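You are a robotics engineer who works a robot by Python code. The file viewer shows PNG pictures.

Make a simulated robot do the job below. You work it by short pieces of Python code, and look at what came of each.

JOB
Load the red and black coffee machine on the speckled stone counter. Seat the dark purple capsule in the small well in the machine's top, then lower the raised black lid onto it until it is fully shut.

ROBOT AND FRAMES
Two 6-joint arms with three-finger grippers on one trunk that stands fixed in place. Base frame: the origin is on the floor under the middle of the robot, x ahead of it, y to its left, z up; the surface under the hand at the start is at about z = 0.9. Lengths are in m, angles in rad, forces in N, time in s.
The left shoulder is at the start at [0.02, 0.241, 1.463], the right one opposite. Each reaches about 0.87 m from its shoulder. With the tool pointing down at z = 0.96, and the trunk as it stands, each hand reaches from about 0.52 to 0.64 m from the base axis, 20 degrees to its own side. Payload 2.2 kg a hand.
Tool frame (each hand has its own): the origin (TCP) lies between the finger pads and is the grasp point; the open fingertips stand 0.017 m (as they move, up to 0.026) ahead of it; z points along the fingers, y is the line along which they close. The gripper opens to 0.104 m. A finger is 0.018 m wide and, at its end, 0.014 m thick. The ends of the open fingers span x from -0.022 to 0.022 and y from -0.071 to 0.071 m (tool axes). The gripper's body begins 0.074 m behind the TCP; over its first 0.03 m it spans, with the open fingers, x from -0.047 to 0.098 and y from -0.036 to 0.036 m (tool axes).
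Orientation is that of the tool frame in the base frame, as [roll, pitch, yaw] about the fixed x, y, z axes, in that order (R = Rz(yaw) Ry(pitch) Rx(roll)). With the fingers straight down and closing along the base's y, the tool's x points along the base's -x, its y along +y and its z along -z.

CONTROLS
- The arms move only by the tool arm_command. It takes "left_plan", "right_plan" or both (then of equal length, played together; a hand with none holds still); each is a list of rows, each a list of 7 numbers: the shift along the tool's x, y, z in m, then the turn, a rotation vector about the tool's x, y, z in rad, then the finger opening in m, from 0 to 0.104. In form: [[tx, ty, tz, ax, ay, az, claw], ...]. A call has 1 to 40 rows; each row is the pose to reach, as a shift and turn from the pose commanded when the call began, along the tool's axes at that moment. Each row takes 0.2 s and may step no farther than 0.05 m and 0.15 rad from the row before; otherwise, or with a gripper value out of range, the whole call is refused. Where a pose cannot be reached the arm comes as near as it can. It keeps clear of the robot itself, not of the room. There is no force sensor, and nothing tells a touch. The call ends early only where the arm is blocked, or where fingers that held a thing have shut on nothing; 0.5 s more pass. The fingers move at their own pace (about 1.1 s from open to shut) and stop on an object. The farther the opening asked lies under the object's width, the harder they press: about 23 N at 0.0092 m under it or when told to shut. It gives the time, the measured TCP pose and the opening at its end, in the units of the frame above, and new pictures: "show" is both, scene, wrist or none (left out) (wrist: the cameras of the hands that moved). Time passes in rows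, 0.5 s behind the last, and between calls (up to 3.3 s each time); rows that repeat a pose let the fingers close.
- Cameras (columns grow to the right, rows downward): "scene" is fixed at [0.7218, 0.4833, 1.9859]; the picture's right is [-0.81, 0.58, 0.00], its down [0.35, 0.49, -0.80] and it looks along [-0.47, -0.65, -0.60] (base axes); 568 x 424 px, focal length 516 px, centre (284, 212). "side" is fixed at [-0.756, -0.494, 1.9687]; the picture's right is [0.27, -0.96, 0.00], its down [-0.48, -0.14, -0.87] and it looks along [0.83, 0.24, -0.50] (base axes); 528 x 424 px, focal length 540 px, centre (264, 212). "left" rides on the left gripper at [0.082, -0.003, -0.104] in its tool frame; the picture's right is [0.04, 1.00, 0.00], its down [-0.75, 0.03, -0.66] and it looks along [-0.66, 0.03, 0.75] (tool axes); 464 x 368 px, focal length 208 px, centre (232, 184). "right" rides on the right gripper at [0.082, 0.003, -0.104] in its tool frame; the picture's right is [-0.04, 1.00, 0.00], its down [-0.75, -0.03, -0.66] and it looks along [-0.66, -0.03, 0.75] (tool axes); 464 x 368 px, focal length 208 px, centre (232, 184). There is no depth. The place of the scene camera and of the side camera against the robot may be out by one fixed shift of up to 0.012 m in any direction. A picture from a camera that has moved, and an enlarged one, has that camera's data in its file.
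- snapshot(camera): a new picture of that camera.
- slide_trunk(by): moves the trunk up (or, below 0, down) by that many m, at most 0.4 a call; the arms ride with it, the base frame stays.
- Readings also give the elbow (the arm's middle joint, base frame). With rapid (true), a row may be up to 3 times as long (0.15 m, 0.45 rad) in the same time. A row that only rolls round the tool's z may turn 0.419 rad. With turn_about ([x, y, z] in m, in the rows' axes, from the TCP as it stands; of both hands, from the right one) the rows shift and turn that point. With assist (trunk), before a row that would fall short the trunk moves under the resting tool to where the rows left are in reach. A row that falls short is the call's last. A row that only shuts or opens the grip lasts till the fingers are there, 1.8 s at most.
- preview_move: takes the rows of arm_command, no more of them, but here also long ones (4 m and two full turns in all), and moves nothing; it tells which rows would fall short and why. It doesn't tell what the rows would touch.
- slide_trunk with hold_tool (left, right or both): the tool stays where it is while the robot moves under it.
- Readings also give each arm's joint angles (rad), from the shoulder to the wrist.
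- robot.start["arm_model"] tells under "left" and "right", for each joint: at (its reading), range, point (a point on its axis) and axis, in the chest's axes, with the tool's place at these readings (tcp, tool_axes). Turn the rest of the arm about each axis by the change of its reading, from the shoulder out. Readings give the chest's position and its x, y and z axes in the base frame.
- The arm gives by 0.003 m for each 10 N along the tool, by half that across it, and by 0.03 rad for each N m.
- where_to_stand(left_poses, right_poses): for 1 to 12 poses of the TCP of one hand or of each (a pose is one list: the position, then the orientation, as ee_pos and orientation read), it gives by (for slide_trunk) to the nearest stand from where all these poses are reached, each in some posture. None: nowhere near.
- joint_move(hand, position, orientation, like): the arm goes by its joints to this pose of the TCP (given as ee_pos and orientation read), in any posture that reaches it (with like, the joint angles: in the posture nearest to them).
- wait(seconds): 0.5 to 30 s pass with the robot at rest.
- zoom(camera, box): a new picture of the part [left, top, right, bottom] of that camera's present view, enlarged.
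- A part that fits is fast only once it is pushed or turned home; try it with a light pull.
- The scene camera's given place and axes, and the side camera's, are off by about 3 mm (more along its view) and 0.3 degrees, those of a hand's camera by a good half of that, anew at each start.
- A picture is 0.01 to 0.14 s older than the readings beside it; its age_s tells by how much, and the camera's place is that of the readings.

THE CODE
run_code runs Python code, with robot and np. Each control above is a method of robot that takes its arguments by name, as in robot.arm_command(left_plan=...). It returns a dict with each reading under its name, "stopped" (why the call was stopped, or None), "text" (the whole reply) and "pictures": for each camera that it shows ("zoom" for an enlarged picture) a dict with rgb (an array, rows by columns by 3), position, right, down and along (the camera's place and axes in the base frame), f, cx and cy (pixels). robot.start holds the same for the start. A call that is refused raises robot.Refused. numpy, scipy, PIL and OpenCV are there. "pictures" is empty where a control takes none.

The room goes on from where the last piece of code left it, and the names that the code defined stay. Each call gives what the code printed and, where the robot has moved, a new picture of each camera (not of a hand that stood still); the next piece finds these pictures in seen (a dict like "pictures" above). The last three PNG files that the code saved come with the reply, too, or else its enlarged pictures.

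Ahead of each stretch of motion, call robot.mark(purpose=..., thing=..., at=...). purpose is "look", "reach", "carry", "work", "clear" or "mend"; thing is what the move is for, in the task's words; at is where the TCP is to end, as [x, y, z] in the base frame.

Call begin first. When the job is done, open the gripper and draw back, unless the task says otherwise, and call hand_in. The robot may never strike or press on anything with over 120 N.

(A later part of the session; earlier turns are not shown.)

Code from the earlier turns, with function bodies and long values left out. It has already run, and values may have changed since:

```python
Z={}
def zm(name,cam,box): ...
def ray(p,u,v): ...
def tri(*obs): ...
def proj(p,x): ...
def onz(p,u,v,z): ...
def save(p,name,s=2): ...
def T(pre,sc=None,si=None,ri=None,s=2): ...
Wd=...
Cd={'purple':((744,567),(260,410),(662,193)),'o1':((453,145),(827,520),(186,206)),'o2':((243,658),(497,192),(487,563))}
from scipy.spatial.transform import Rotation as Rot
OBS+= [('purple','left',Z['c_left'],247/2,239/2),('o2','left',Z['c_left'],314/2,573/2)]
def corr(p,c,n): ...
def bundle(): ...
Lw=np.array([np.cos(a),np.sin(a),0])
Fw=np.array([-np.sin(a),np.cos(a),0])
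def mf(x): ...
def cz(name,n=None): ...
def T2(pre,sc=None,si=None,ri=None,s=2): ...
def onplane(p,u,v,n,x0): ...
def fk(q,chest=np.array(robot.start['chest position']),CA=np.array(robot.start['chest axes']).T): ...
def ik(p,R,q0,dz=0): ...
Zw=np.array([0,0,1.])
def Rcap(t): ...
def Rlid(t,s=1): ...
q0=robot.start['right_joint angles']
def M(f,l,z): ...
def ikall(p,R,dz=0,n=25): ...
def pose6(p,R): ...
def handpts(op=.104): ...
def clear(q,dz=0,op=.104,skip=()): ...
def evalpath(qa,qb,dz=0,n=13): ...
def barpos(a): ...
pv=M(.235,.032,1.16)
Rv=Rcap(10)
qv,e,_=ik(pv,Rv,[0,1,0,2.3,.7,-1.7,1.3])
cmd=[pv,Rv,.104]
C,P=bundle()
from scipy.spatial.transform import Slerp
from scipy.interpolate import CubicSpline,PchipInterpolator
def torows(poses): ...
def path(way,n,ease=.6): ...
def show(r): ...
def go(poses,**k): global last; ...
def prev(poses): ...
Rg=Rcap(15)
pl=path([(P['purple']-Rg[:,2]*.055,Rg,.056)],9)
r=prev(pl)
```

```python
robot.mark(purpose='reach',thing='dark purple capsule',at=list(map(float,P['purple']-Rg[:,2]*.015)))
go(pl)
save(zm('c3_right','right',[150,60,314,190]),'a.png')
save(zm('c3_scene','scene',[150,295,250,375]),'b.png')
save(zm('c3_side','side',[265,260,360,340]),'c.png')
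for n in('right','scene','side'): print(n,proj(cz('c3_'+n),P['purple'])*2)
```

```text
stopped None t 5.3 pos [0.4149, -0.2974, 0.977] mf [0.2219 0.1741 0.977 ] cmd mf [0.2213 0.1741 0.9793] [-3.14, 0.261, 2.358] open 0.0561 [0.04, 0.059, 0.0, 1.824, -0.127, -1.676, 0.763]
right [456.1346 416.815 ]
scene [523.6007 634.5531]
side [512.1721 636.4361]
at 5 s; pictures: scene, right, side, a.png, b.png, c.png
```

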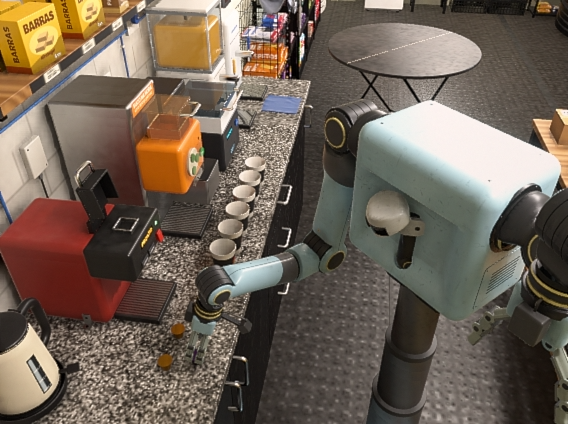

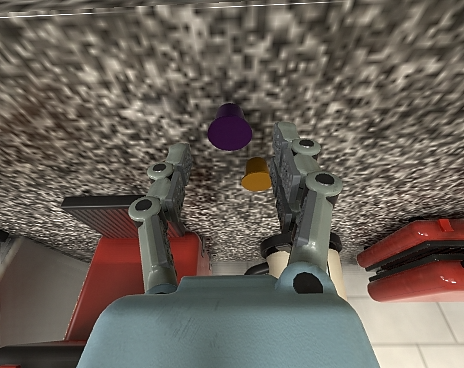

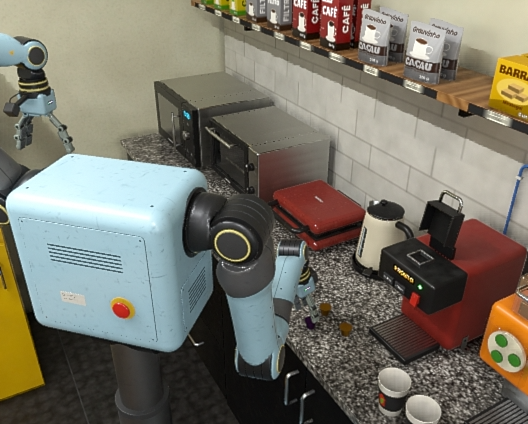

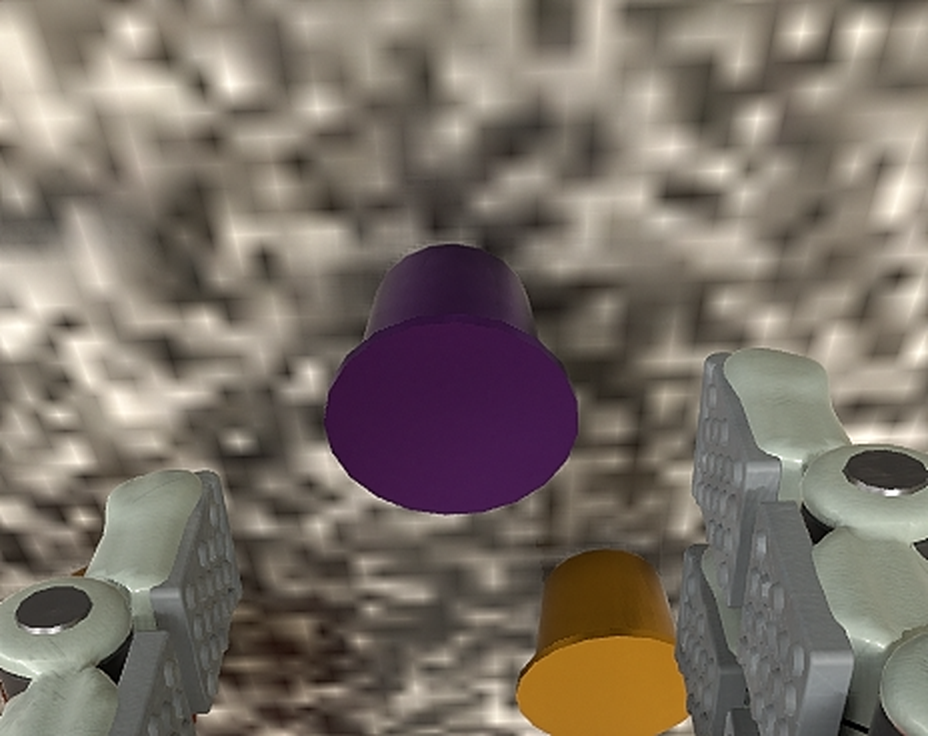

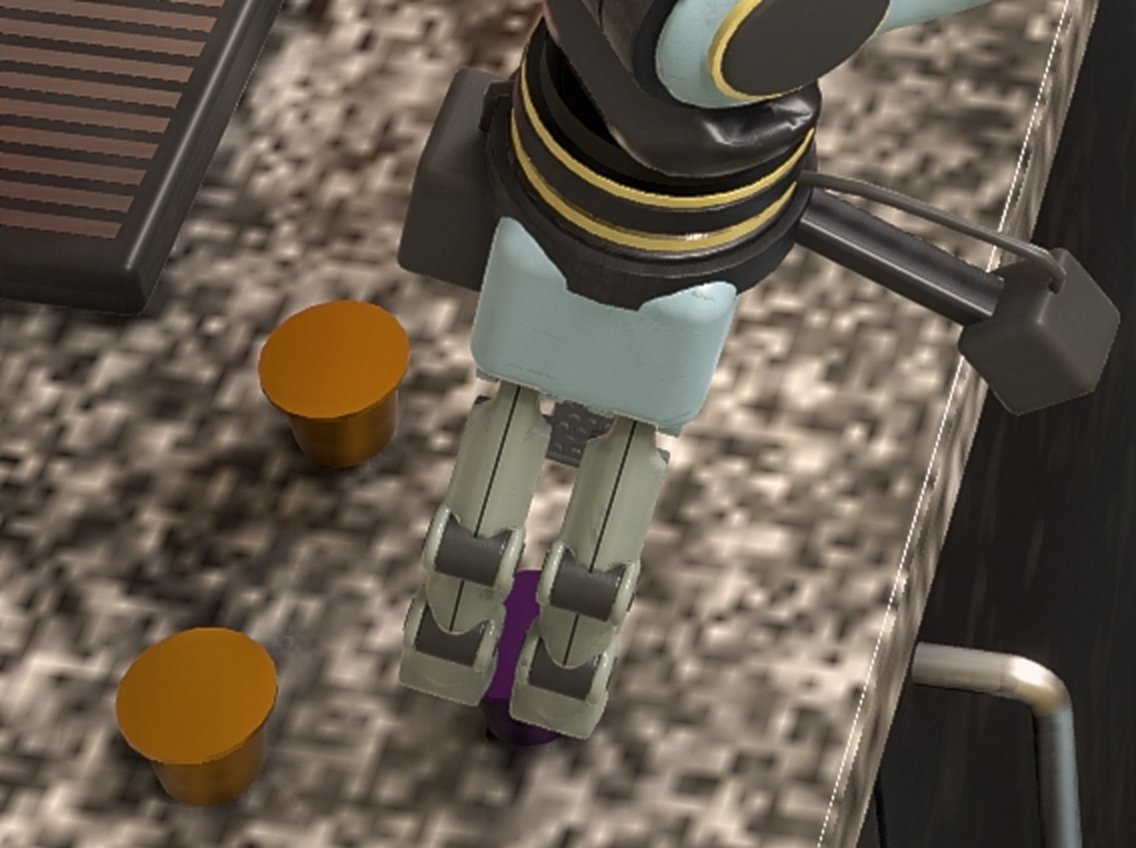

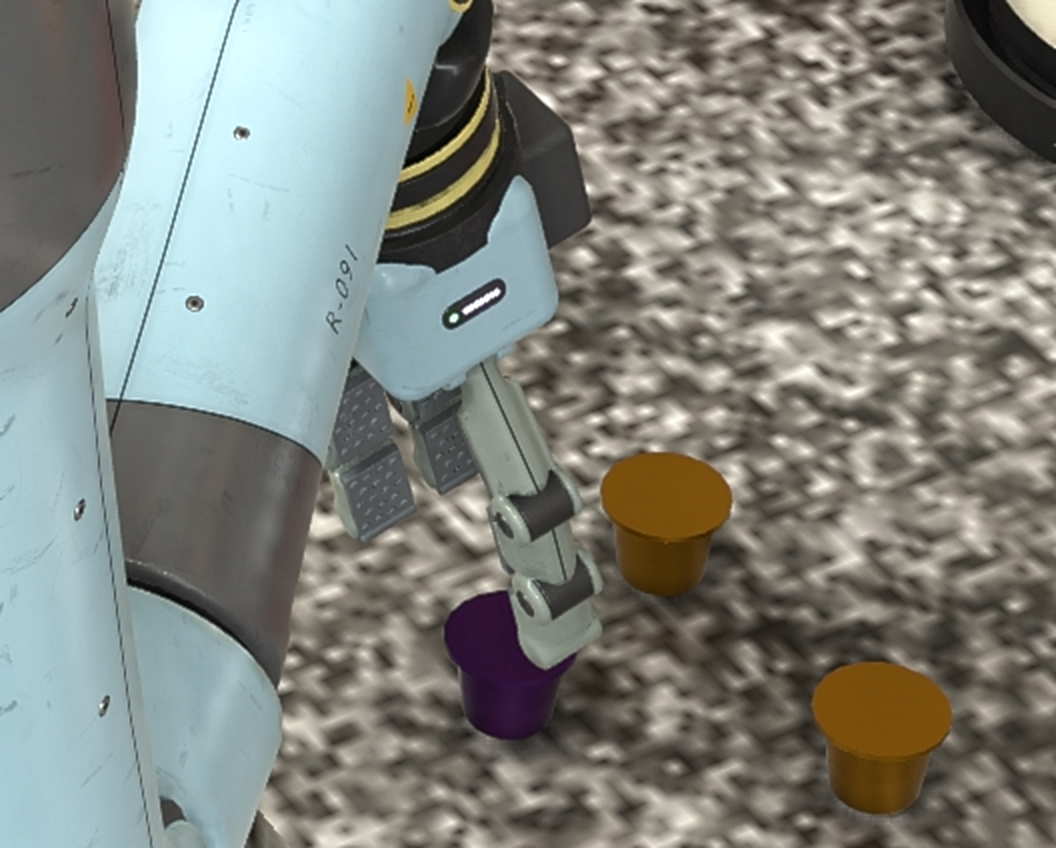

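```python
def meas(r=None):
    r=r or last
    return np.array(r['right_ee_pos']),Rot.from_euler('xyz',r['right_orientation']).as_matrix()
p_s,R_s=meas(robot.start);c_s=robot.start['pictures']['right']
camR=R_s.T@np.array([c_s['right'],c_s['down'],c_s['along']]).T;camT=R_s.T@(c_s['position']-p_s)
def toolof(p):
    R=np.array([p['right'],p['down'],p['along']]).T@np.linalg.inv(camR);return p['position']-R@camT,R
pt,Rt=toolof(Z['c3_right']);print(pt,meas()[0],cmd[0])
for nm,ri,si in(('tip+x',(706,360),(362,541)),('tip-x',(693,490),(415,513)),('base+x',(752,465),(340,472)),('base-x',(732,603),(393,445)),('f2tip+x',(688,550),(441,492))):
    x,_,e=T2('c3',None,si,ri);print(nm,Rt.T@(x-pt),e)
for nm,uv,xx in(('thumb tip',(217,475),.009),('thumb base',(177,592),.009),('tip+x',(706,360),.022),('base+x',(752,465),.022)):
    print(nm,Rt.T@(onplane(cz('c3_right'),uv[0]/2,uv[1]/2,Rt[:,0],pt+Rt[:,0]*xx)-pt))
p=cz('c3_right')
for z in(.924,.926,.928):
    a,b,c,d=[onz(p,u/2,v/2,z) for u,v in((325,416),(579,416),(452,320),(452,515))]
    print(z,np.linalg.norm(a-b),np.linalg.norm(c-d),(c+d)/2,Rt.T@((c+d)/2-pt))
print(P['purple'])
```

```text
[ 0.4167 -0.2965  0.9772] [ 0.4149 -0.2974  0.977 ] [ 0.4153 -0.2979  0.9793]
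tip+x [0.0223 0.0273 0.0211] [0.0005, 0.0005]
tip-x [0.005  0.0275 0.0225] [0.0008, 0.0008]
base+x [ 0.0236  0.0275 -0.0063] [0.0004, 0.0004]
base-x [ 0.0065  0.0278 -0.0044] [0.0001, 0.0001]
f2tip+x [-0.0036  0.0276  0.0213] [0.0003, 0.0003]
thumb tip [ 0.009  -0.0303  0.0216]
thumb base [ 0.009  -0.0308 -0.0026]
tip+x [0.022  0.0274 0.0206]
base+x [ 0.022   0.0282 -0.0028]
0.924 0.03776127684860606 0.0385091742629149 [ 0.4276 -0.3112  0.924 ] [-0.0039 -0.0026  0.0561]
0.926 0.037193813256105476 0.03793047152309294 [ 0.4263 -0.3098  0.926 ] [-0.0026 -0.0025  0.0536]
0.928 0.03662634966360493 0.03735176878327106 [ 0.425  -0.3085  0.928 ] [-0.0013 -0.0024  0.0512]
[ 0.4254 -0.308   0.9262]
at 5 s; pictures: none, as the robot has not moved
```

```python
pl=path([(cmd[0]+Rg@[-.0018,-.001,.038],Rg,.05)],4)
go(pl)
s=robot.snapshot(camera='right');print(s['text'])
save(zm('c4_right','right',[150,90,314,220]),'a.png')
save(zm('c4_side','side',[280,285,345,340]),'c.png')
pt,Rt=toolof(Z['c4_right']);print(pt,Rt.T@(P['purple']-pt))
```

```text
stopped None t 6.5 pos [0.4217, -0.3064, 0.9421] mf [0.2108 0.1725 0.9421] cmd mf [0.2097 0.1731 0.9431] [-3.138, 0.259, 2.358] open 0.0498 [0.049, 0.08, 0.0, 1.7, -0.105, -1.564, 0.778]
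taken
[ 0.4244 -0.3063  0.9426] [ 0.0024 -0.0005  0.0163]
at 6 s; pictures: scene, right, side, a.png, c.png
```

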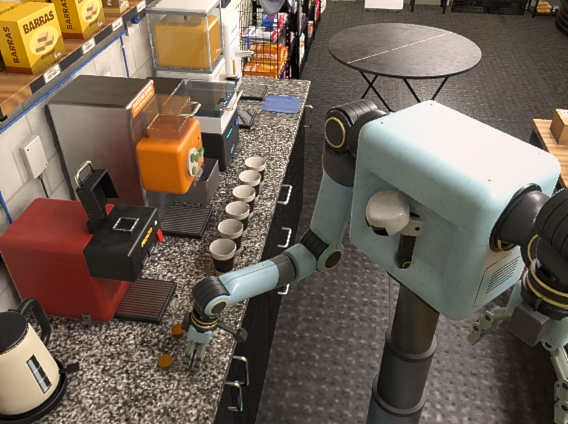

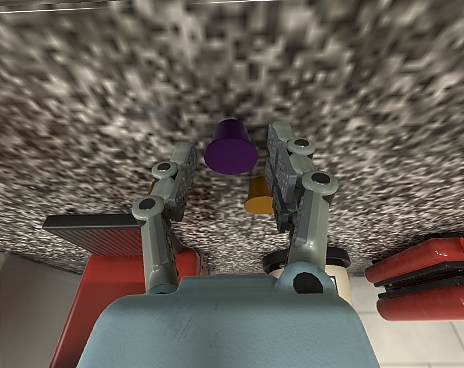

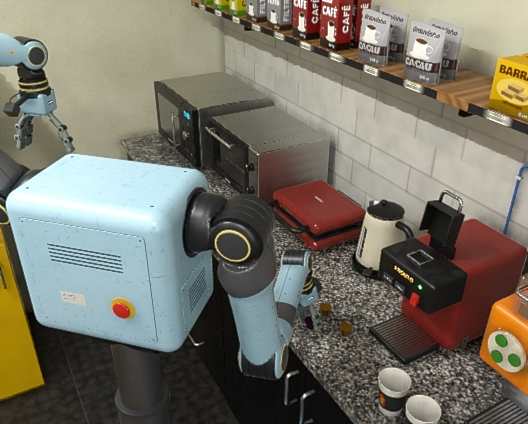

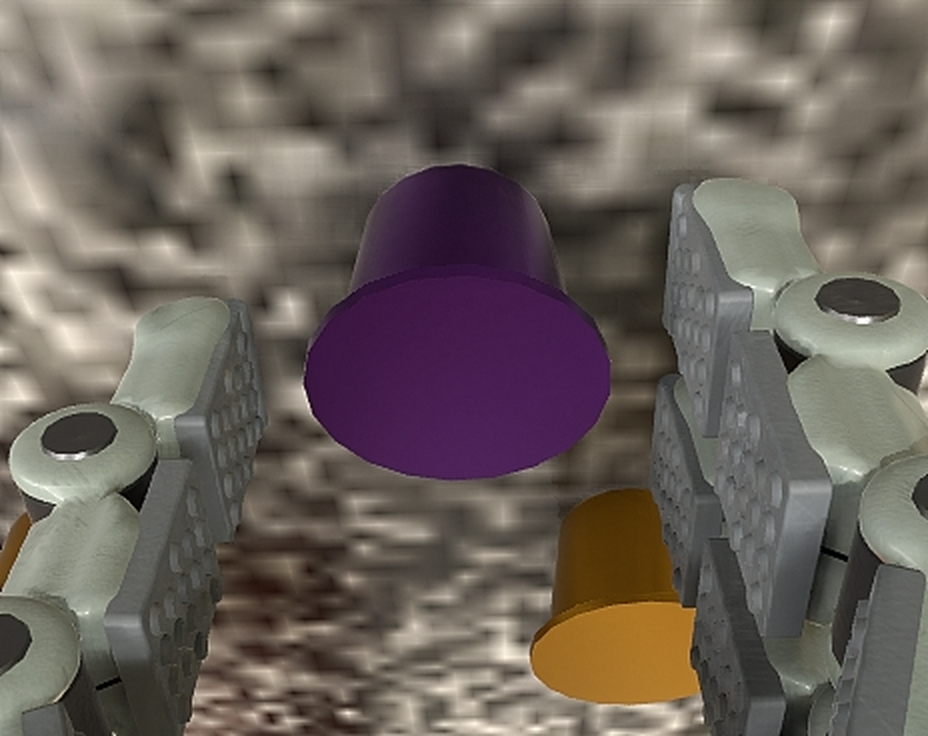

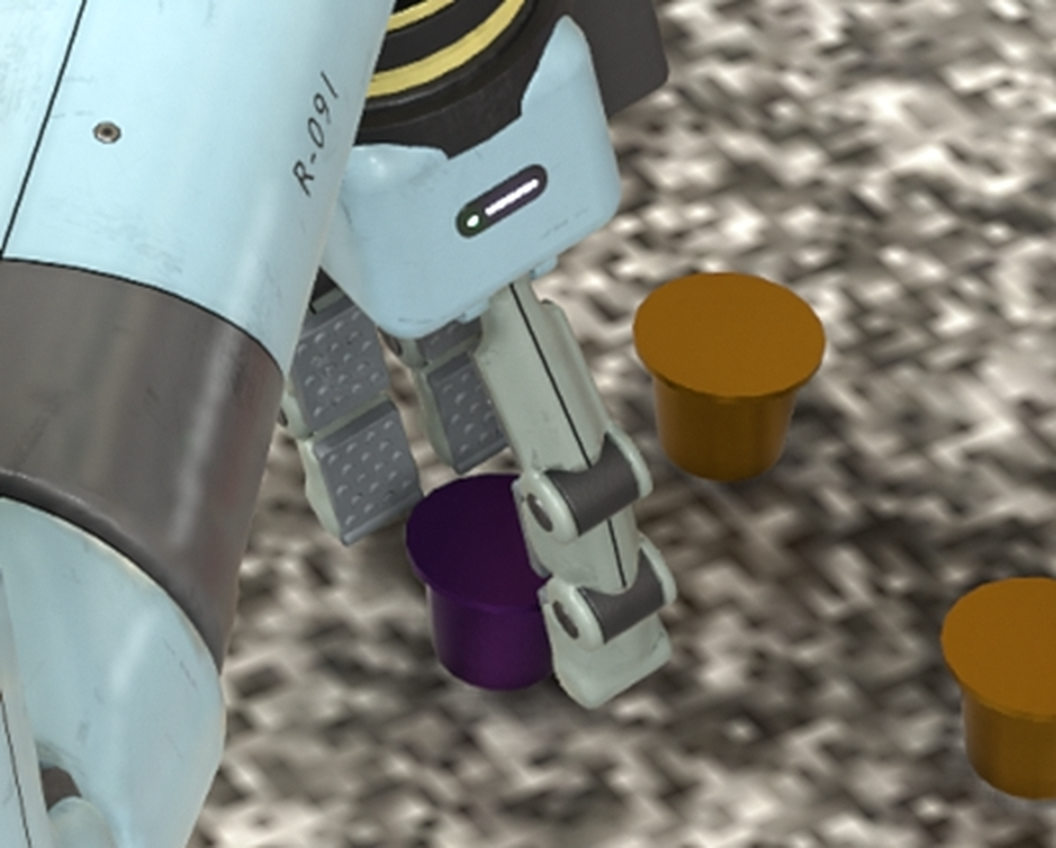

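```python
print(camT)
p=cz('c4_right')
for z in(.925,.927,.929):
    a,b,c,d=[onz(p,u/2,v/2,z) for u,v in((304,378),(611,372),(456,276),(458,480))]
    print(z,np.linalg.norm(a-b),np.linalg.norm(c-d),(c+d)/2,Rt.T@((c+d)/2-pt))
for nm,ri,si in(('tip+x',(676,190),(345,545)),('f2tip+x',(661,380),(459,474)),('cap',(457,386),(499,545))):
    x,_,e=T2('c4',None,si,ri);print(nm,x,Rt.T@(x-pt),e)
```

```text
[ 0.0816  0.0024 -0.104 ]
0.925 0.037978288770133733 0.03831864584958887 [ 0.4284 -0.3126  0.925 ] [-0.0025 -0.0016  0.0189]
0.927 0.03719914969530338 0.037532524219499014 [ 0.4269 -0.3109  0.927 ] [-0.0008 -0.0016  0.0164]
0.929 0.03642001062047298 0.036746402589409116 [ 0.4253 -0.3093  0.929 ] [ 0.0009 -0.0015  0.0138]
tip+x [ 0.4293 -0.2776  0.9159] [0.0231 0.0238 0.0215] [0.0013, 0.0013]
f2tip+x [ 0.4469 -0.2951  0.9226] [-0.0026  0.0238  0.0213] [0.0011, 0.0011]
cap [ 0.4231 -0.3077  0.9288] [ 0.0035 -0.0019  0.0133] [0.0016, 0.0016]
at 6 s; pictures: none, as the robot has not moved
```

```python
go([(cmd[0],cmd[1],.030)])
save(zm('c5_right','right',[150,90,314,220]),'a.png')
save(zm('c5_side','side',[280,285,345,340]),'c.png')
W=np.mean([P[k] for k in Wd],0);print(W)
m=mf(cmd[0]);o=.030
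carry=path([(M(m[0],m[1]-.004,.99),Rg,o),(M(.18,.095,1.1),Rg,o),(M(.145,.052,1.185),Rg,o),(M(.095,.022,1.25),Rg,o),(M(.045,.005,1.256),Rg,o),(M(.006,0,1.243),Rg,o)],18)
q=last['right_joint angles']
for p_,R_,_ in carry:
    q,e,_=ik(p_,R_,q);print(mf(p_),mf(p_+R_[:,2]*.015-[0,0,.028]),q.round(2),round(e,4))
prev(carry);
```

```text
stopped None t 7.2 pos [0.4218, -0.3063, 0.9418] mf [0.2108 0.1727 0.9418] cmd mf [0.2097 0.1731 0.9431] [-3.138, 0.259, 2.358] open 0.0356 [0.049, 0.079, 0.0, 1.698, -0.106, -1.564, 0.778]
[ 0.4504 -0.577   1.1805]
[0.2106 0.1712 0.956 ] [0.2067 0.1712 0.9135] [ 0.05  0.09  0.    1.74 -0.1  -1.6   0.78] 0.0
[0.2106 0.1697 0.9728] [0.2067 0.1697 0.9304] [ 0.05  0.09  0.    1.79 -0.09 -1.65  0.77] 0.0
[0.2105 0.1671 0.9924] [0.2067 0.1671 0.9499] [ 0.06  0.11  0.    1.84 -0.08 -1.71  0.77] 0.0
[0.2086 0.1598 1.0135] [0.2047 0.1598 0.971 ] [ 0.06  0.14  0.    1.9  -0.05 -1.78  0.78] 0.0
[0.2033 0.1453 1.0361] [0.1994 0.1453 0.9936] [ 0.07  0.21  0.    1.97  0.02 -1.84  0.8 ] 0.0
[0.195  0.1255 1.0599] [0.1912 0.1255 1.0174] [ 0.06  0.31  0.    2.03  0.13 -1.9   0.85] 0.0
[0.1852 0.1046 1.0854] [0.1813 0.1046 1.0429] [ 0.07  0.45  0.    2.08  0.28 -1.94  0.93] 0.0
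[0.1755 0.0876 1.1133] [0.1716 0.0876 1.0708] [ 0.08  0.58  0.    2.12  0.43 -1.97  1.01] 0.0
[0.1646 0.0724 1.1428] [0.1607 0.0724 1.1003] [ 0.1   0.73  0.    2.15  0.59 -1.97  1.09] 0.0
[0.1518 0.0583 1.1719] [0.1479 0.0583 1.1294] [ 0.12  0.87  0.    2.15  0.75 -1.95  1.17] 0.0
[0.1369 0.0455 1.2001] [0.1331 0.0455 1.1576] [ 0.15  1.01  0.    2.14  0.9  -1.9   1.21] 0.0
[0.1195 0.0343 1.2295] [0.1156 0.0343 1.187 ] [ 0.19  1.13  0.    2.1   1.01 -1.87  1.21] 0.0
[0.1    0.0243 1.2481] [0.0961 0.0243 1.2056] [ 0.22  1.19  0.    2.04  1.07 -1.85  1.17] 0.0
[0.0773 0.0146 1.2534] [0.0735 0.0146 1.2109] [ 0.25  1.21  0.    1.97  1.08 -1.83  1.1 ] 0.0
[0.053  0.0068 1.2558] [0.0492 0.0068 1.2133] [ 0.29  1.18  0.    1.88  1.04 -1.84  1.01] 0.0
[0.0334 0.003  1.2545] [0.0295 0.003  1.212 ] [ 0.35  1.13  0.    1.8   0.99 -1.86  0.93] 0.0
[0.0177 0.0008 1.2489] [0.0139 0.0008 1.2064] [ 0.38  1.09  0.    1.74  0.93 -1.86  0.87] 0.0
[ 0.006 -0.     1.243] [ 0.0021 -0.      1.2005] [ 0.41  1.05  0.    1.68  0.89 -1.86  0.82] 0.0
every row is in reach
at 7 s; pictures: scene, right, side, a.png, c.png
```

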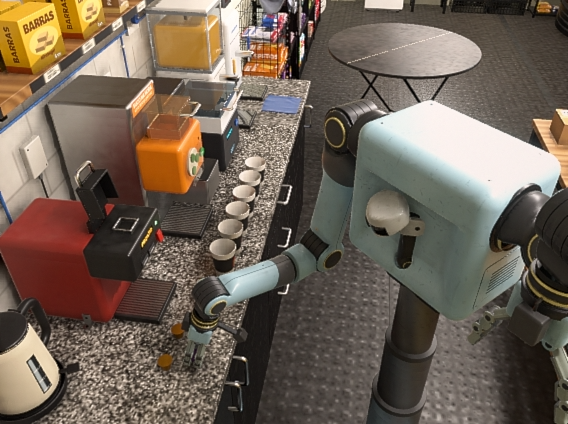

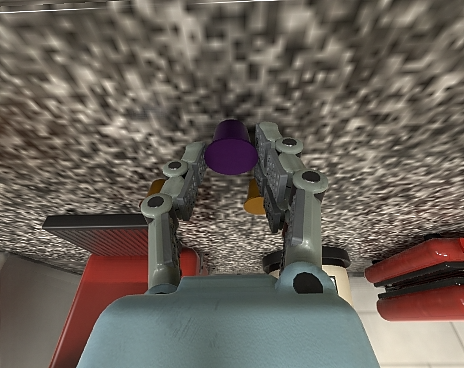

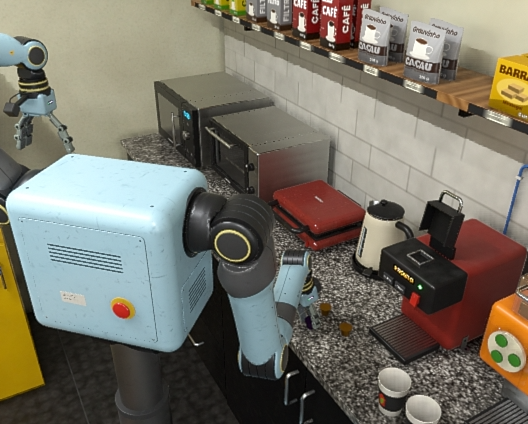

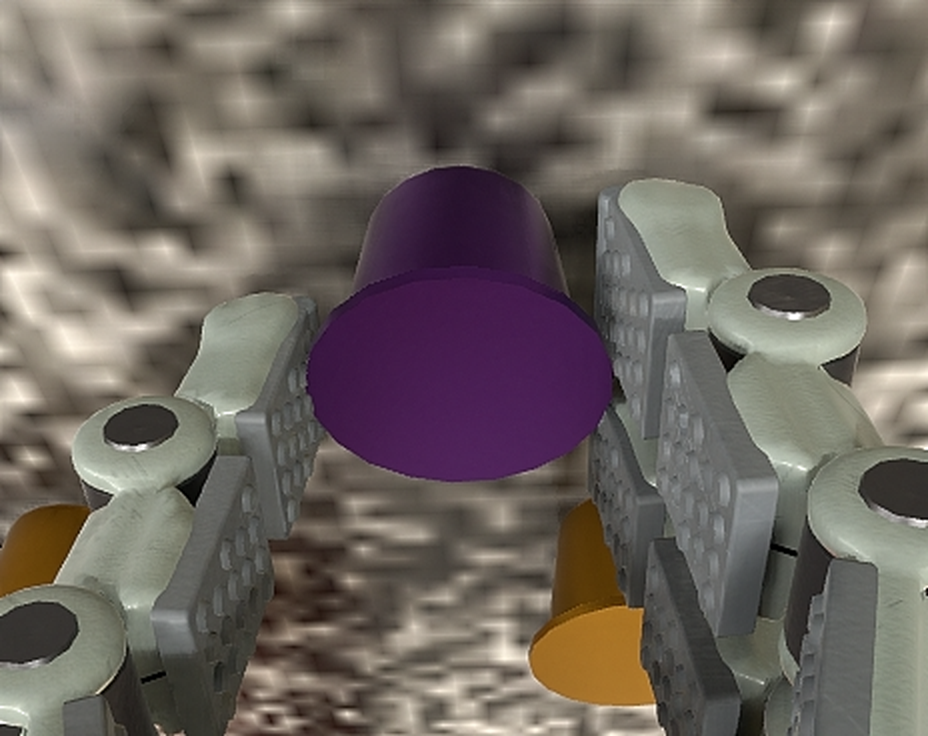

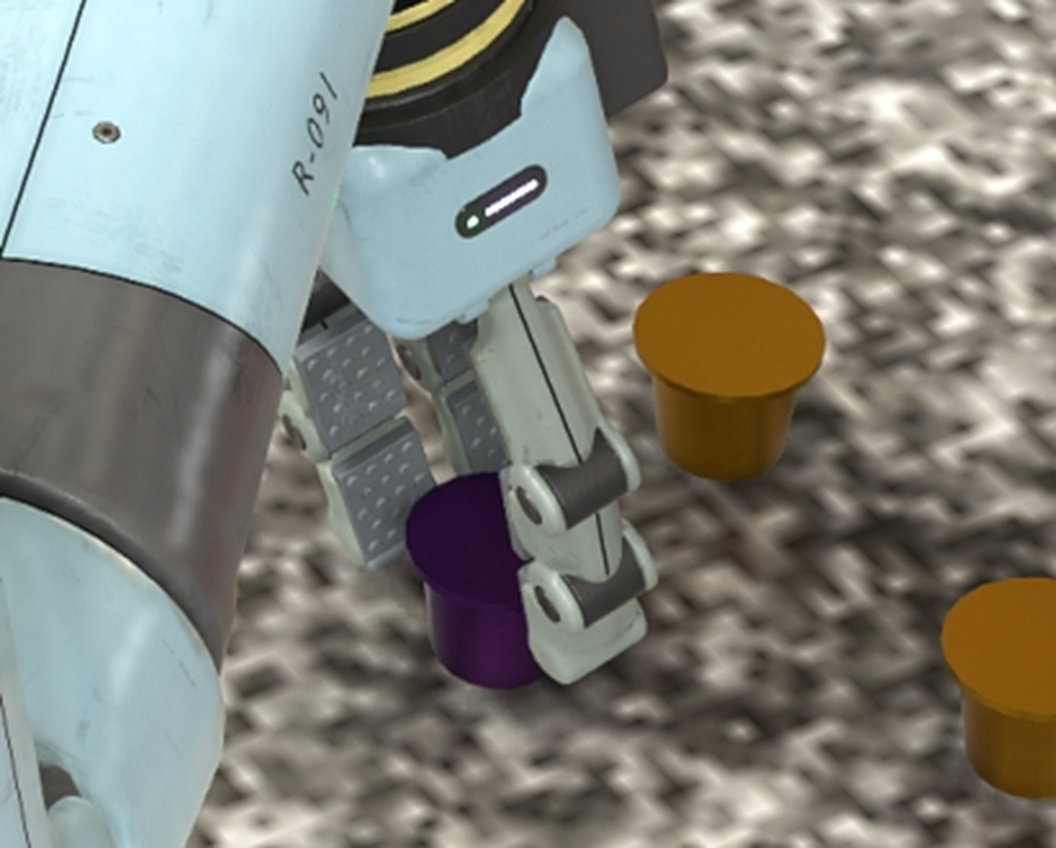

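```python
robot.mark(purpose='carry',thing='dark purple capsule',at=list(map(float,M(.004,0,1.213))))
go(carry)
save(zm('w2_right','right',[150,70,314,200]),'a.png')
save(zm('w2_scene','scene',[70,165,170,240]),'b.png')
save(zm('w2_side','side',[375,195,470,272]),'c.png')
for n in('right','scene','side'): print(n,{k:proj(cz('w2_'+n),P[k])*2 for k in Wd})
```

```text
stopped None t 11.4 pos [0.4463, -0.5729, 1.2425] mf [0.0057 0.     1.2425] cmd mf [ 0.006 -0.     1.243] [-3.138, 0.259, 2.358] open 0.0356 [0.414, 1.047, 0.0, 1.684, 0.88, -1.868, 0.813]
right {'FL': array([645.2598, 100.1529]), 'FR': array([258.7701, 118.9234]), 'BR': array([314.5419, 402.061 ]), 'BL': array([617.8384, 392.4135])}
scene {'FL': array([694.6482, 746.7084]), 'FR': array([778.2749, 609.7338]), 'BR': array([567.7528, 587.7904]), 'BL': array([474.6499, 724.8318])}
side {'FL': array([351.019 , 658.8236]), 'FR': array([503.0441, 767.7688]), 'BR': array([664.1915, 705.5955]), 'BL': array([512.659 , 600.6022])}
at 11 s; pictures: scene, right, side, a.png, b.png, c.png
```

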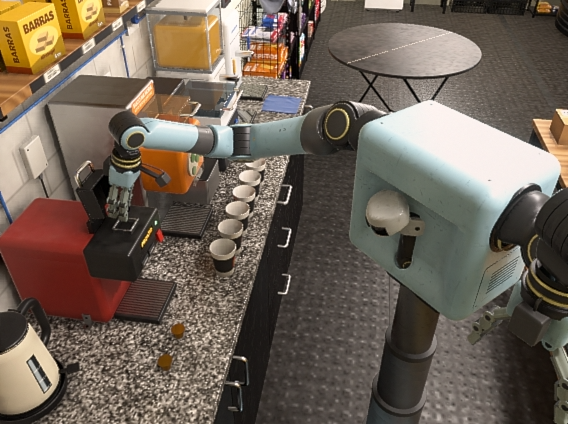

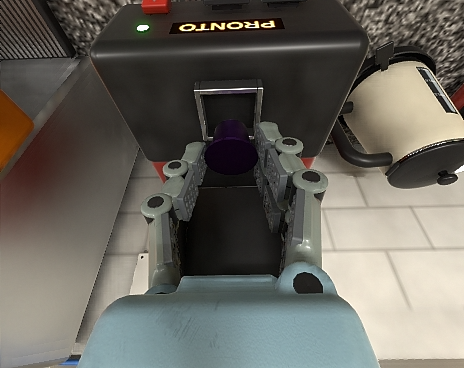

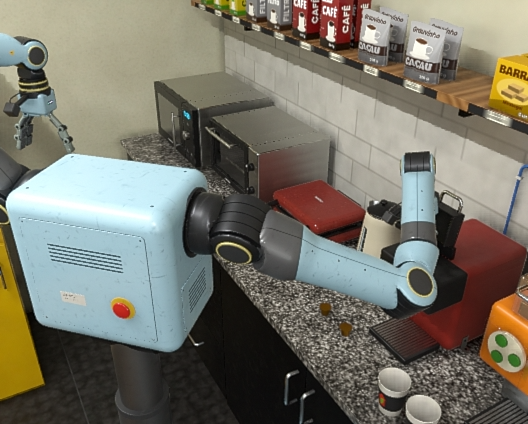

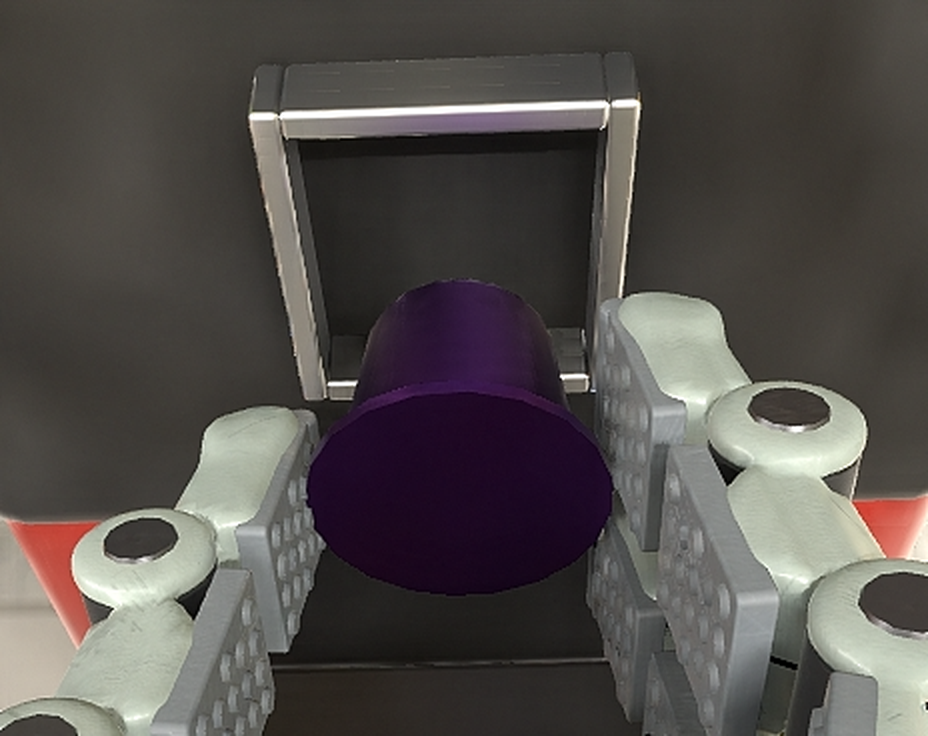

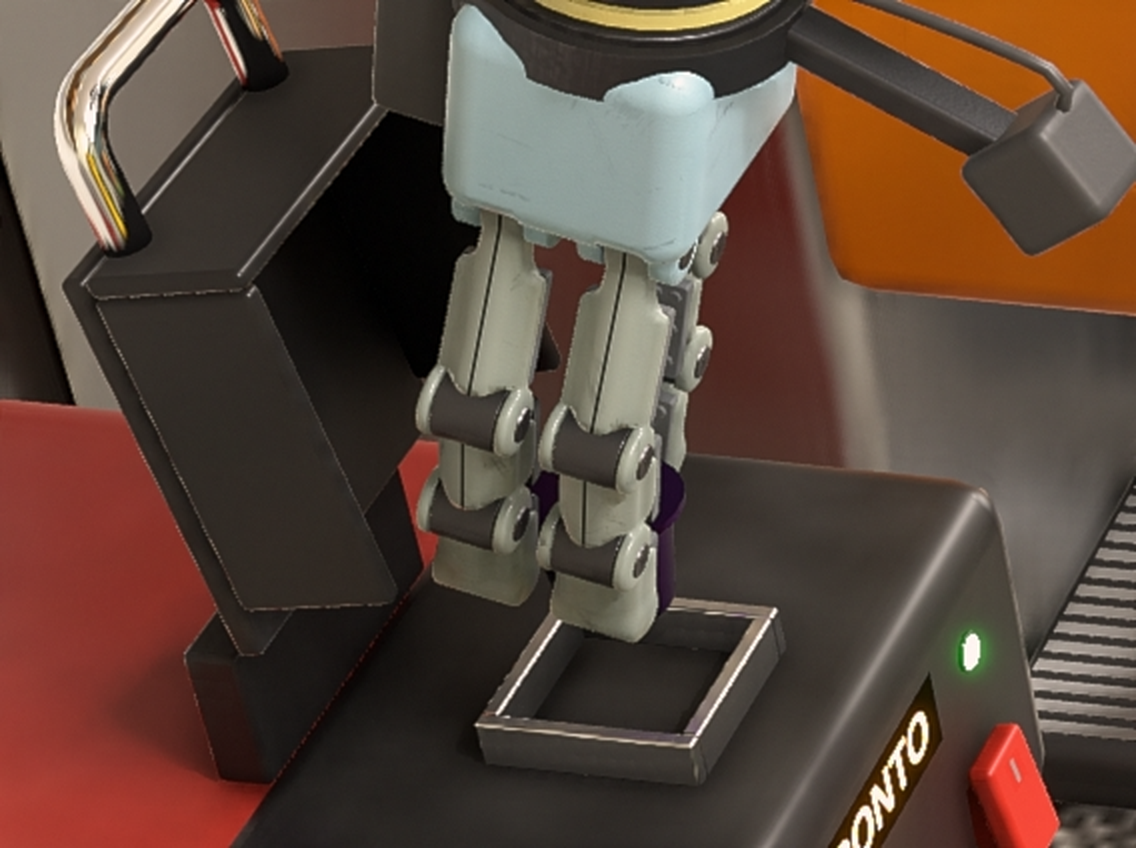

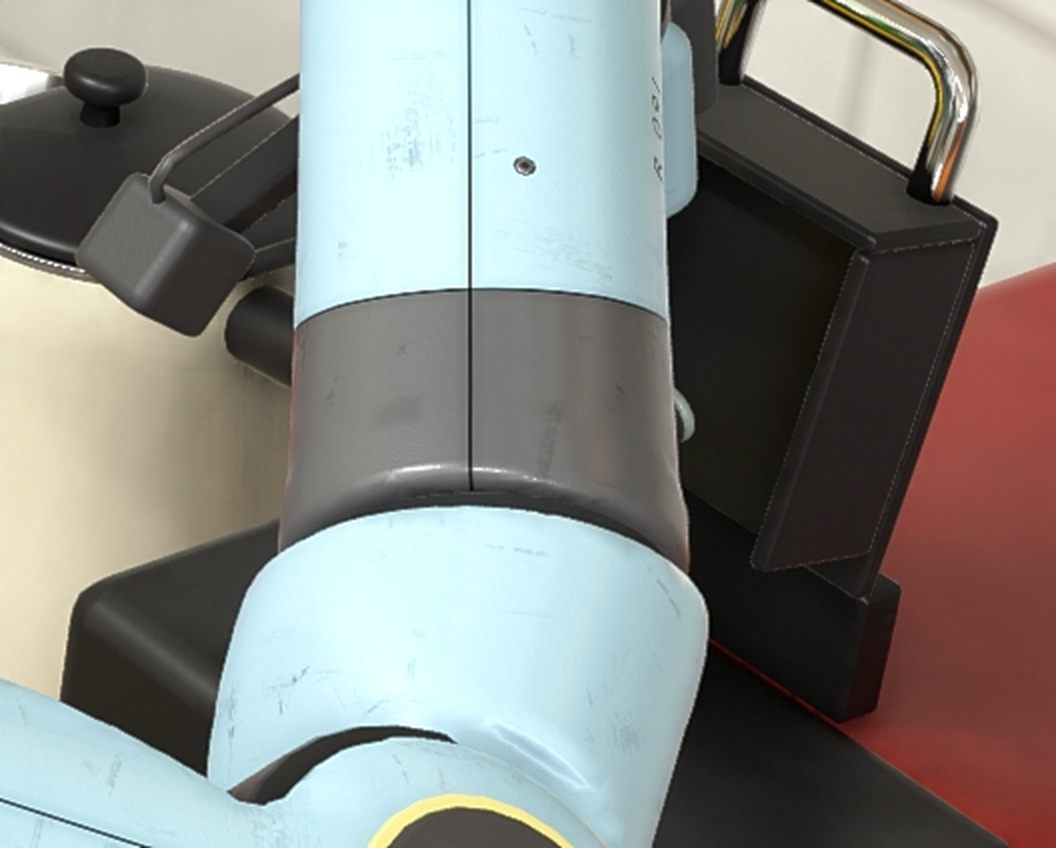

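```python
p=cz('w2_right');pt,Rt=toolof(Z['w2_right']);print(mf(pt))
for z in(1.179,1.181,1.183):
    a,b,c=[onz(p,u/2,v/2,z) for u,v in((641,100),(249,115),(303,401))]
    print(z,np.linalg.norm(a-b),np.linalg.norm(b-c),mf((a+c)/2))
for z in(1.226,1.228,1.230):
    a,b,c,d=[onz(p,u/2,v/2,z) for u,v in((306,493),(613,487),(458,392),(460,595))]
    print(z,np.linalg.norm(a-b),np.linalg.norm(c-d),mf((c+d)/2))
# capsule height from the side view at the start
ps=cz('c_side')
for h in(.026,.027,.028,.029):
    pts=np.array([proj(ps,P['purple']+[.012*np.cos(a),.012*np.sin(a),-h]) for a in np.linspace(0,6.3,60)])*2
    print(h,pts[:,1].max()-proj(ps,P['purple'])[1]*2,564-410)
print(T2('w',(675,613),(283,434)),T2('w',(670,548),(292,367)))
```

```text
[0.0064 0.0011 1.2417]
1.179 0.05071454444713536 0.05066274646793848 [-0.0008 -0.0012  1.179 ]
1.181 0.05000419183118944 0.04995311938015079 [ 0.0007 -0.0012  1.181 ]
1.183 0.049293839215243516 0.04924349229236294 [ 0.0023 -0.0011  1.183 ]
1.226 0.03732194458794689 0.037512096409137094 [ 0.0009 -0.0003  1.226 ]
1.228 0.03654267472697525 0.036728856241020555 [ 0.0032 -0.0002  1.228 ]
1.23 0.03576340486600372 0.03594561607290381 [ 0.0055 -0.0001  1.23  ]
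0.026 157.9638354879594 154
0.027 162.2352106267158 154
0.028 166.50384298269455 154
0.029 170.76973519688772 154
(array([ 0.4503, -0.5422,  1.169 ]), array([0.0246, 0.0245, 1.169 ]), [0.0002, 0.0002]) (array([ 0.4496, -0.5415,  1.1807]), array([0.0256, 0.0245, 1.1807]), [0.0004, 0.0004])
at 11 s; pictures: none, as the robot has not moved
```

```python
pl=path([(cmd[0]-.0015*Fw-.001*Lw-[0,0,.0305],Rg,.030)],5)
robot.mark(purpose='carry',thing='dark purple capsule',at=list(map(float,pl[-1][0])))
go(pl)
save(zm('w3_right','right',[150,70,314,200]),'a.png')
save(zm('w3_scene','scene',[96,197,156,242]),'b.png')
print(mf(toolof(Z['w3_right'])[0]))
```

```text
stopped None t 12.6 pos [0.4473, -0.5746, 1.2132] mf [ 0.0038 -0.0005  1.2132] cmd mf [ 0.0045 -0.001   1.2125] [-3.138, 0.259, 2.358] open 0.0356 [0.353, 1.035, 0.0, 1.67, 0.862, -1.799, 0.812]
[0.0045 0.0006 1.2122]
at 13 s; pictures: scene, right, side, a.png, b.png
```

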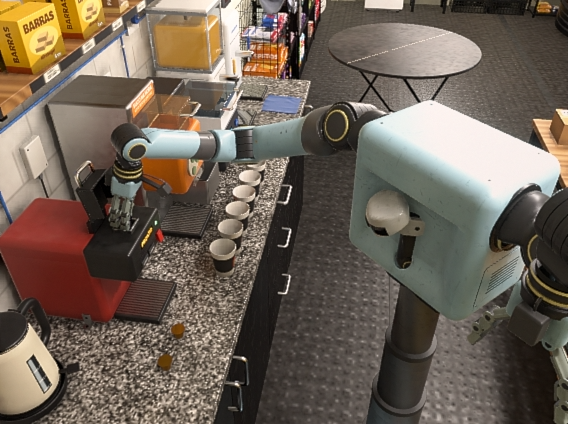

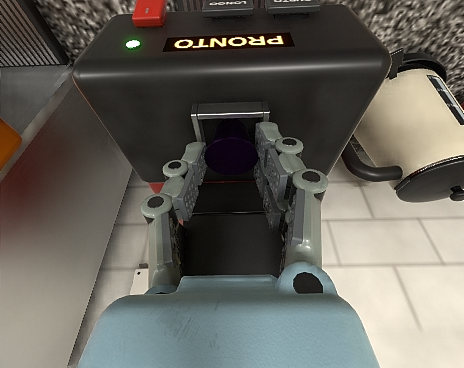

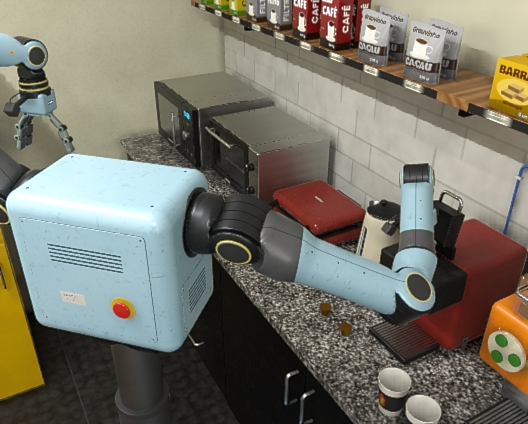

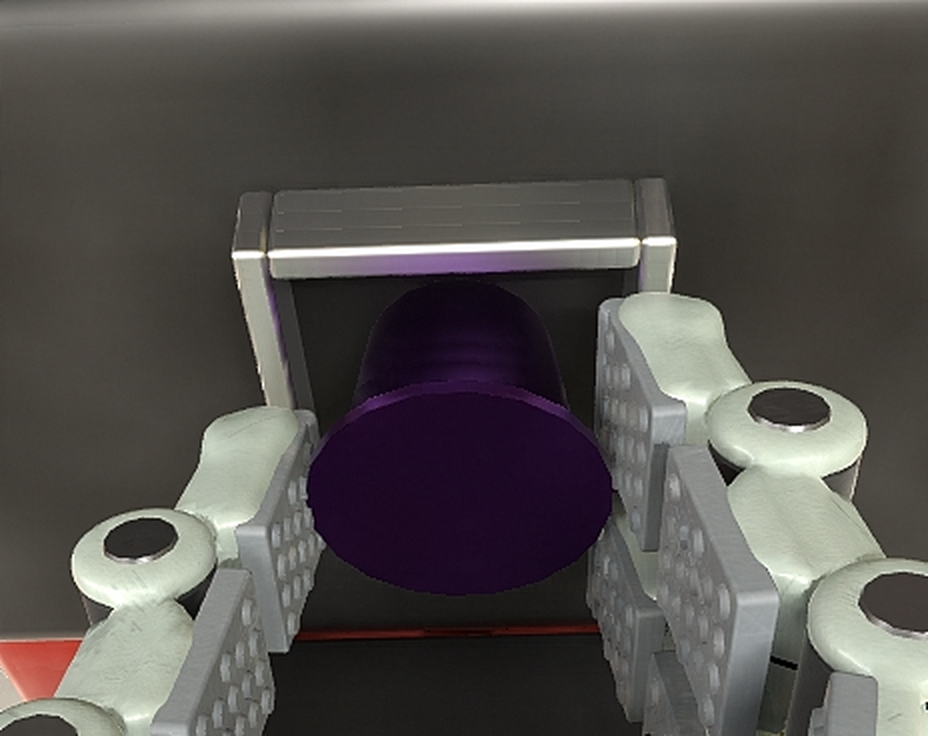

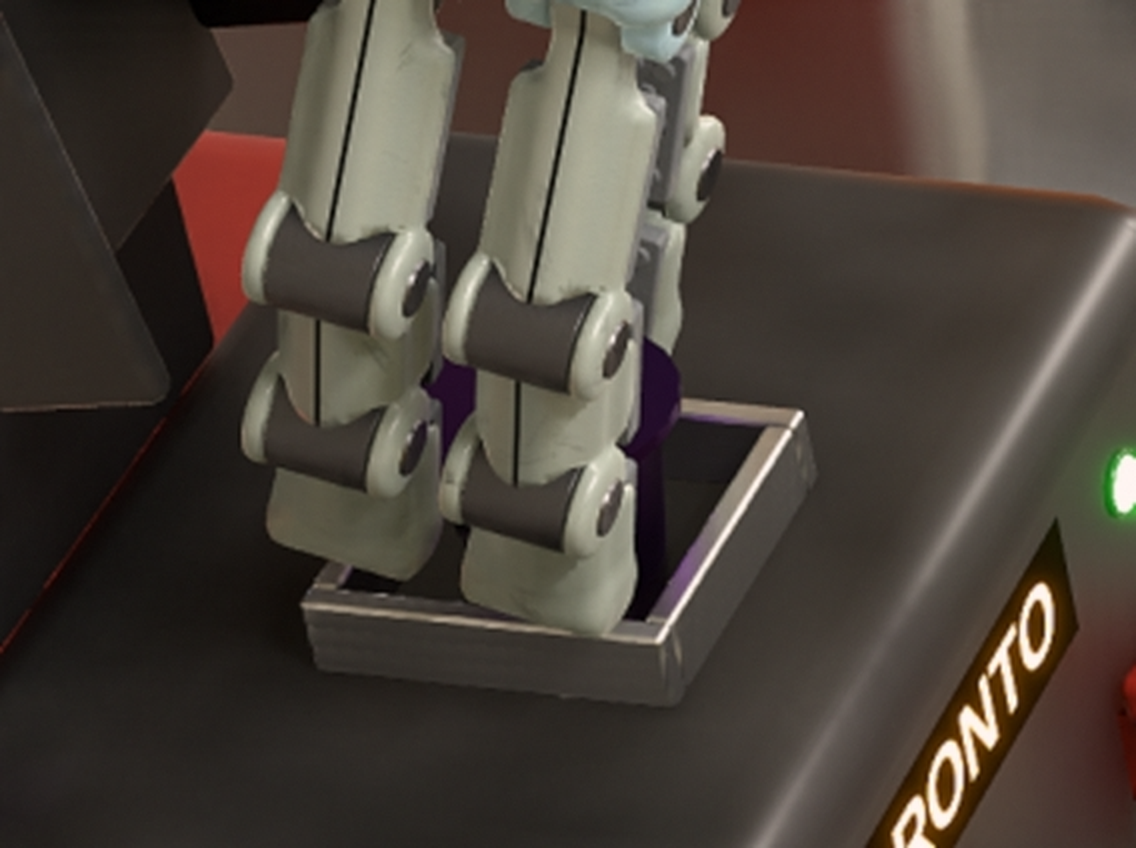

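```python
for k in('lipL','lipR','skirtL','skirtR','plateL','plateR','topL','topR','legL','legR'): print(k,mf(P[k]))
bm=T2('l',(333,133),(590,116))[1];print(bm)
p=cz('l_side');print('bar dia',41/2/p['f']*((P['legL']-p['position'])@p['along']))
HF,HZ=-.060,1.209
bar=np.array([bm[0]-HF,bm[2]-HZ])
def RL(t,ph):
    R=Rlid(t,1)@Rot.from_euler('y',ph,degrees=True).as_matrix();return R
print('lean check',-RL(30,10)[:,2]@Lw)
for ph in(6,9,12):
  for t0_,t1_ in ((28,50),(30,60),(35,50),(35,60)):
    q=[.7,1,0,1.55,.6,-1.87,-1];out=[]
    for a in(100,80,60,45,30,15,0):
        R_=RL(t1_+(t0_-t1_)*a/100,ph);q,e,_=ik(barpos(a)-R_[:,2]*.014,R_,q);out.append((q[1],q[5],e))
    R_=RL(t0_,ph);qq,e,_=ik(barpos(100)-R_[:,2]*.055,R_,[.7,1,0,1.55,.6,-1.87,-1])
    out=np.array(out);print(ph,t0_,t1_,'q2',out[:,0].round(2),'q6',out[:,1].round(2),out[:,2].max().round(4),'pre',qq[5].round(2),round(e,4))
```

```text
lipL [-0.0393  0.0446  1.3103]
lipR [-0.0391 -0.0448  1.3106]
skirtL [-0.025   0.0431  1.2287]
skirtR [-0.0252 -0.0436  1.2286]
plateL [-0.0598  0.0449  1.2107]
plateR [-0.0593 -0.0453  1.2109]
topL [-0.0781  0.0448  1.3052]
topR [-0.0785 -0.0447  1.3051]
legL [-0.0711  0.0316  1.3081]
legR [-0.0712 -0.0317  1.3079]
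[-0.0759 -0.      1.3387]
bar dia 0.009466289794865333
lean check 0.17364817766693036
6 28 50 q2 [0.85 0.98 1.15 1.32 1.49 1.38 1.17] q6 [-1.99 -2.   -1.9  -1.76 -1.59 -1.62 -1.63] 0.0 pre -2.01 0.0216
6 30 60 q2 [0.87 1.01 1.22 1.43 1.57 1.26 1.02] q6 [-1.97 -1.94 -1.81 -1.64 -1.55 -1.65 -1.6 ] 0.0003 pre -2.01 0.0161
6 35 50 q2 [0.91 1.03 1.2  1.37 1.57 1.37 1.17] q6 [-1.9  -1.91 -1.83 -1.7  -1.54 -1.62 -1.63] 0.0 pre -2.01 0.0025
6 35 60 q2 [0.91 1.05 1.26 1.48 1.57 1.25 1.02] q6 [-1.9  -1.88 -1.76 -1.6  -1.55 -1.65 -1.6 ] 0.0001 pre -2.01 0.0025
9 28 50 q2 [0.82 0.96 1.05 1.14 1.19 1.14 1.02] q6 [-2.01 -2.01 -2.   -1.92 -1.84 -1.8  -1.74] 0.0082 pre -2.01 0.03
9 30 60 q2 [0.83 0.94 1.09 1.19 1.19 1.07 0.9 ] q6 [-2.   -2.   -1.93 -1.85 -1.8  -1.76 -1.66] 0.0 pre -2.01 0.0248
9 35 50 q2 [0.86 0.96 1.08 1.17 1.2  1.14 1.02] q6 [-1.94 -1.98 -1.94 -1.88 -1.83 -1.79 -1.74] 0.0 pre -2.01 0.0115
9 35 60 q2 [0.86 0.97 1.11 1.2  1.19 1.06 0.9 ] q6 [-1.94 -1.95 -1.89 -1.83 -1.79 -1.76 -1.66] 0.0 pre -2.01 0.0115
12 28 50 q2 [0.78 0.94 1.04 1.05 1.04 1.   0.9 ] q6 [-2.01 -2.01 -2.01 -2.01 -1.97 -1.9  -1.82] 0.018 pre -2.01 0.0367
12 30 60 q2 [0.79 0.92 1.   1.04 1.03 0.93 0.8 ] q6 [-2.01 -2.01 -2.01 -1.96 -1.91 -1.84 -1.71] 0.0092 pre -2.01 0.0319
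12 35 50 q2 [0.81 0.91 1.01 1.04 1.04 0.99 0.9 ] q6 [-1.97 -2.01 -2.01 -2.   -1.95 -1.9  -1.82] 0.0044 pre -2.01 0.0194
12 35 60 q2 [0.81 0.9  1.   1.05 1.03 0.93 0.8 ] q6 [-1.97 -2.01 -1.98 -1.94 -1.9  -1.83 -1.71] 0.0 pre -2.01 0.0194
at 13 s; pictures: none, as the robot has not moved
```

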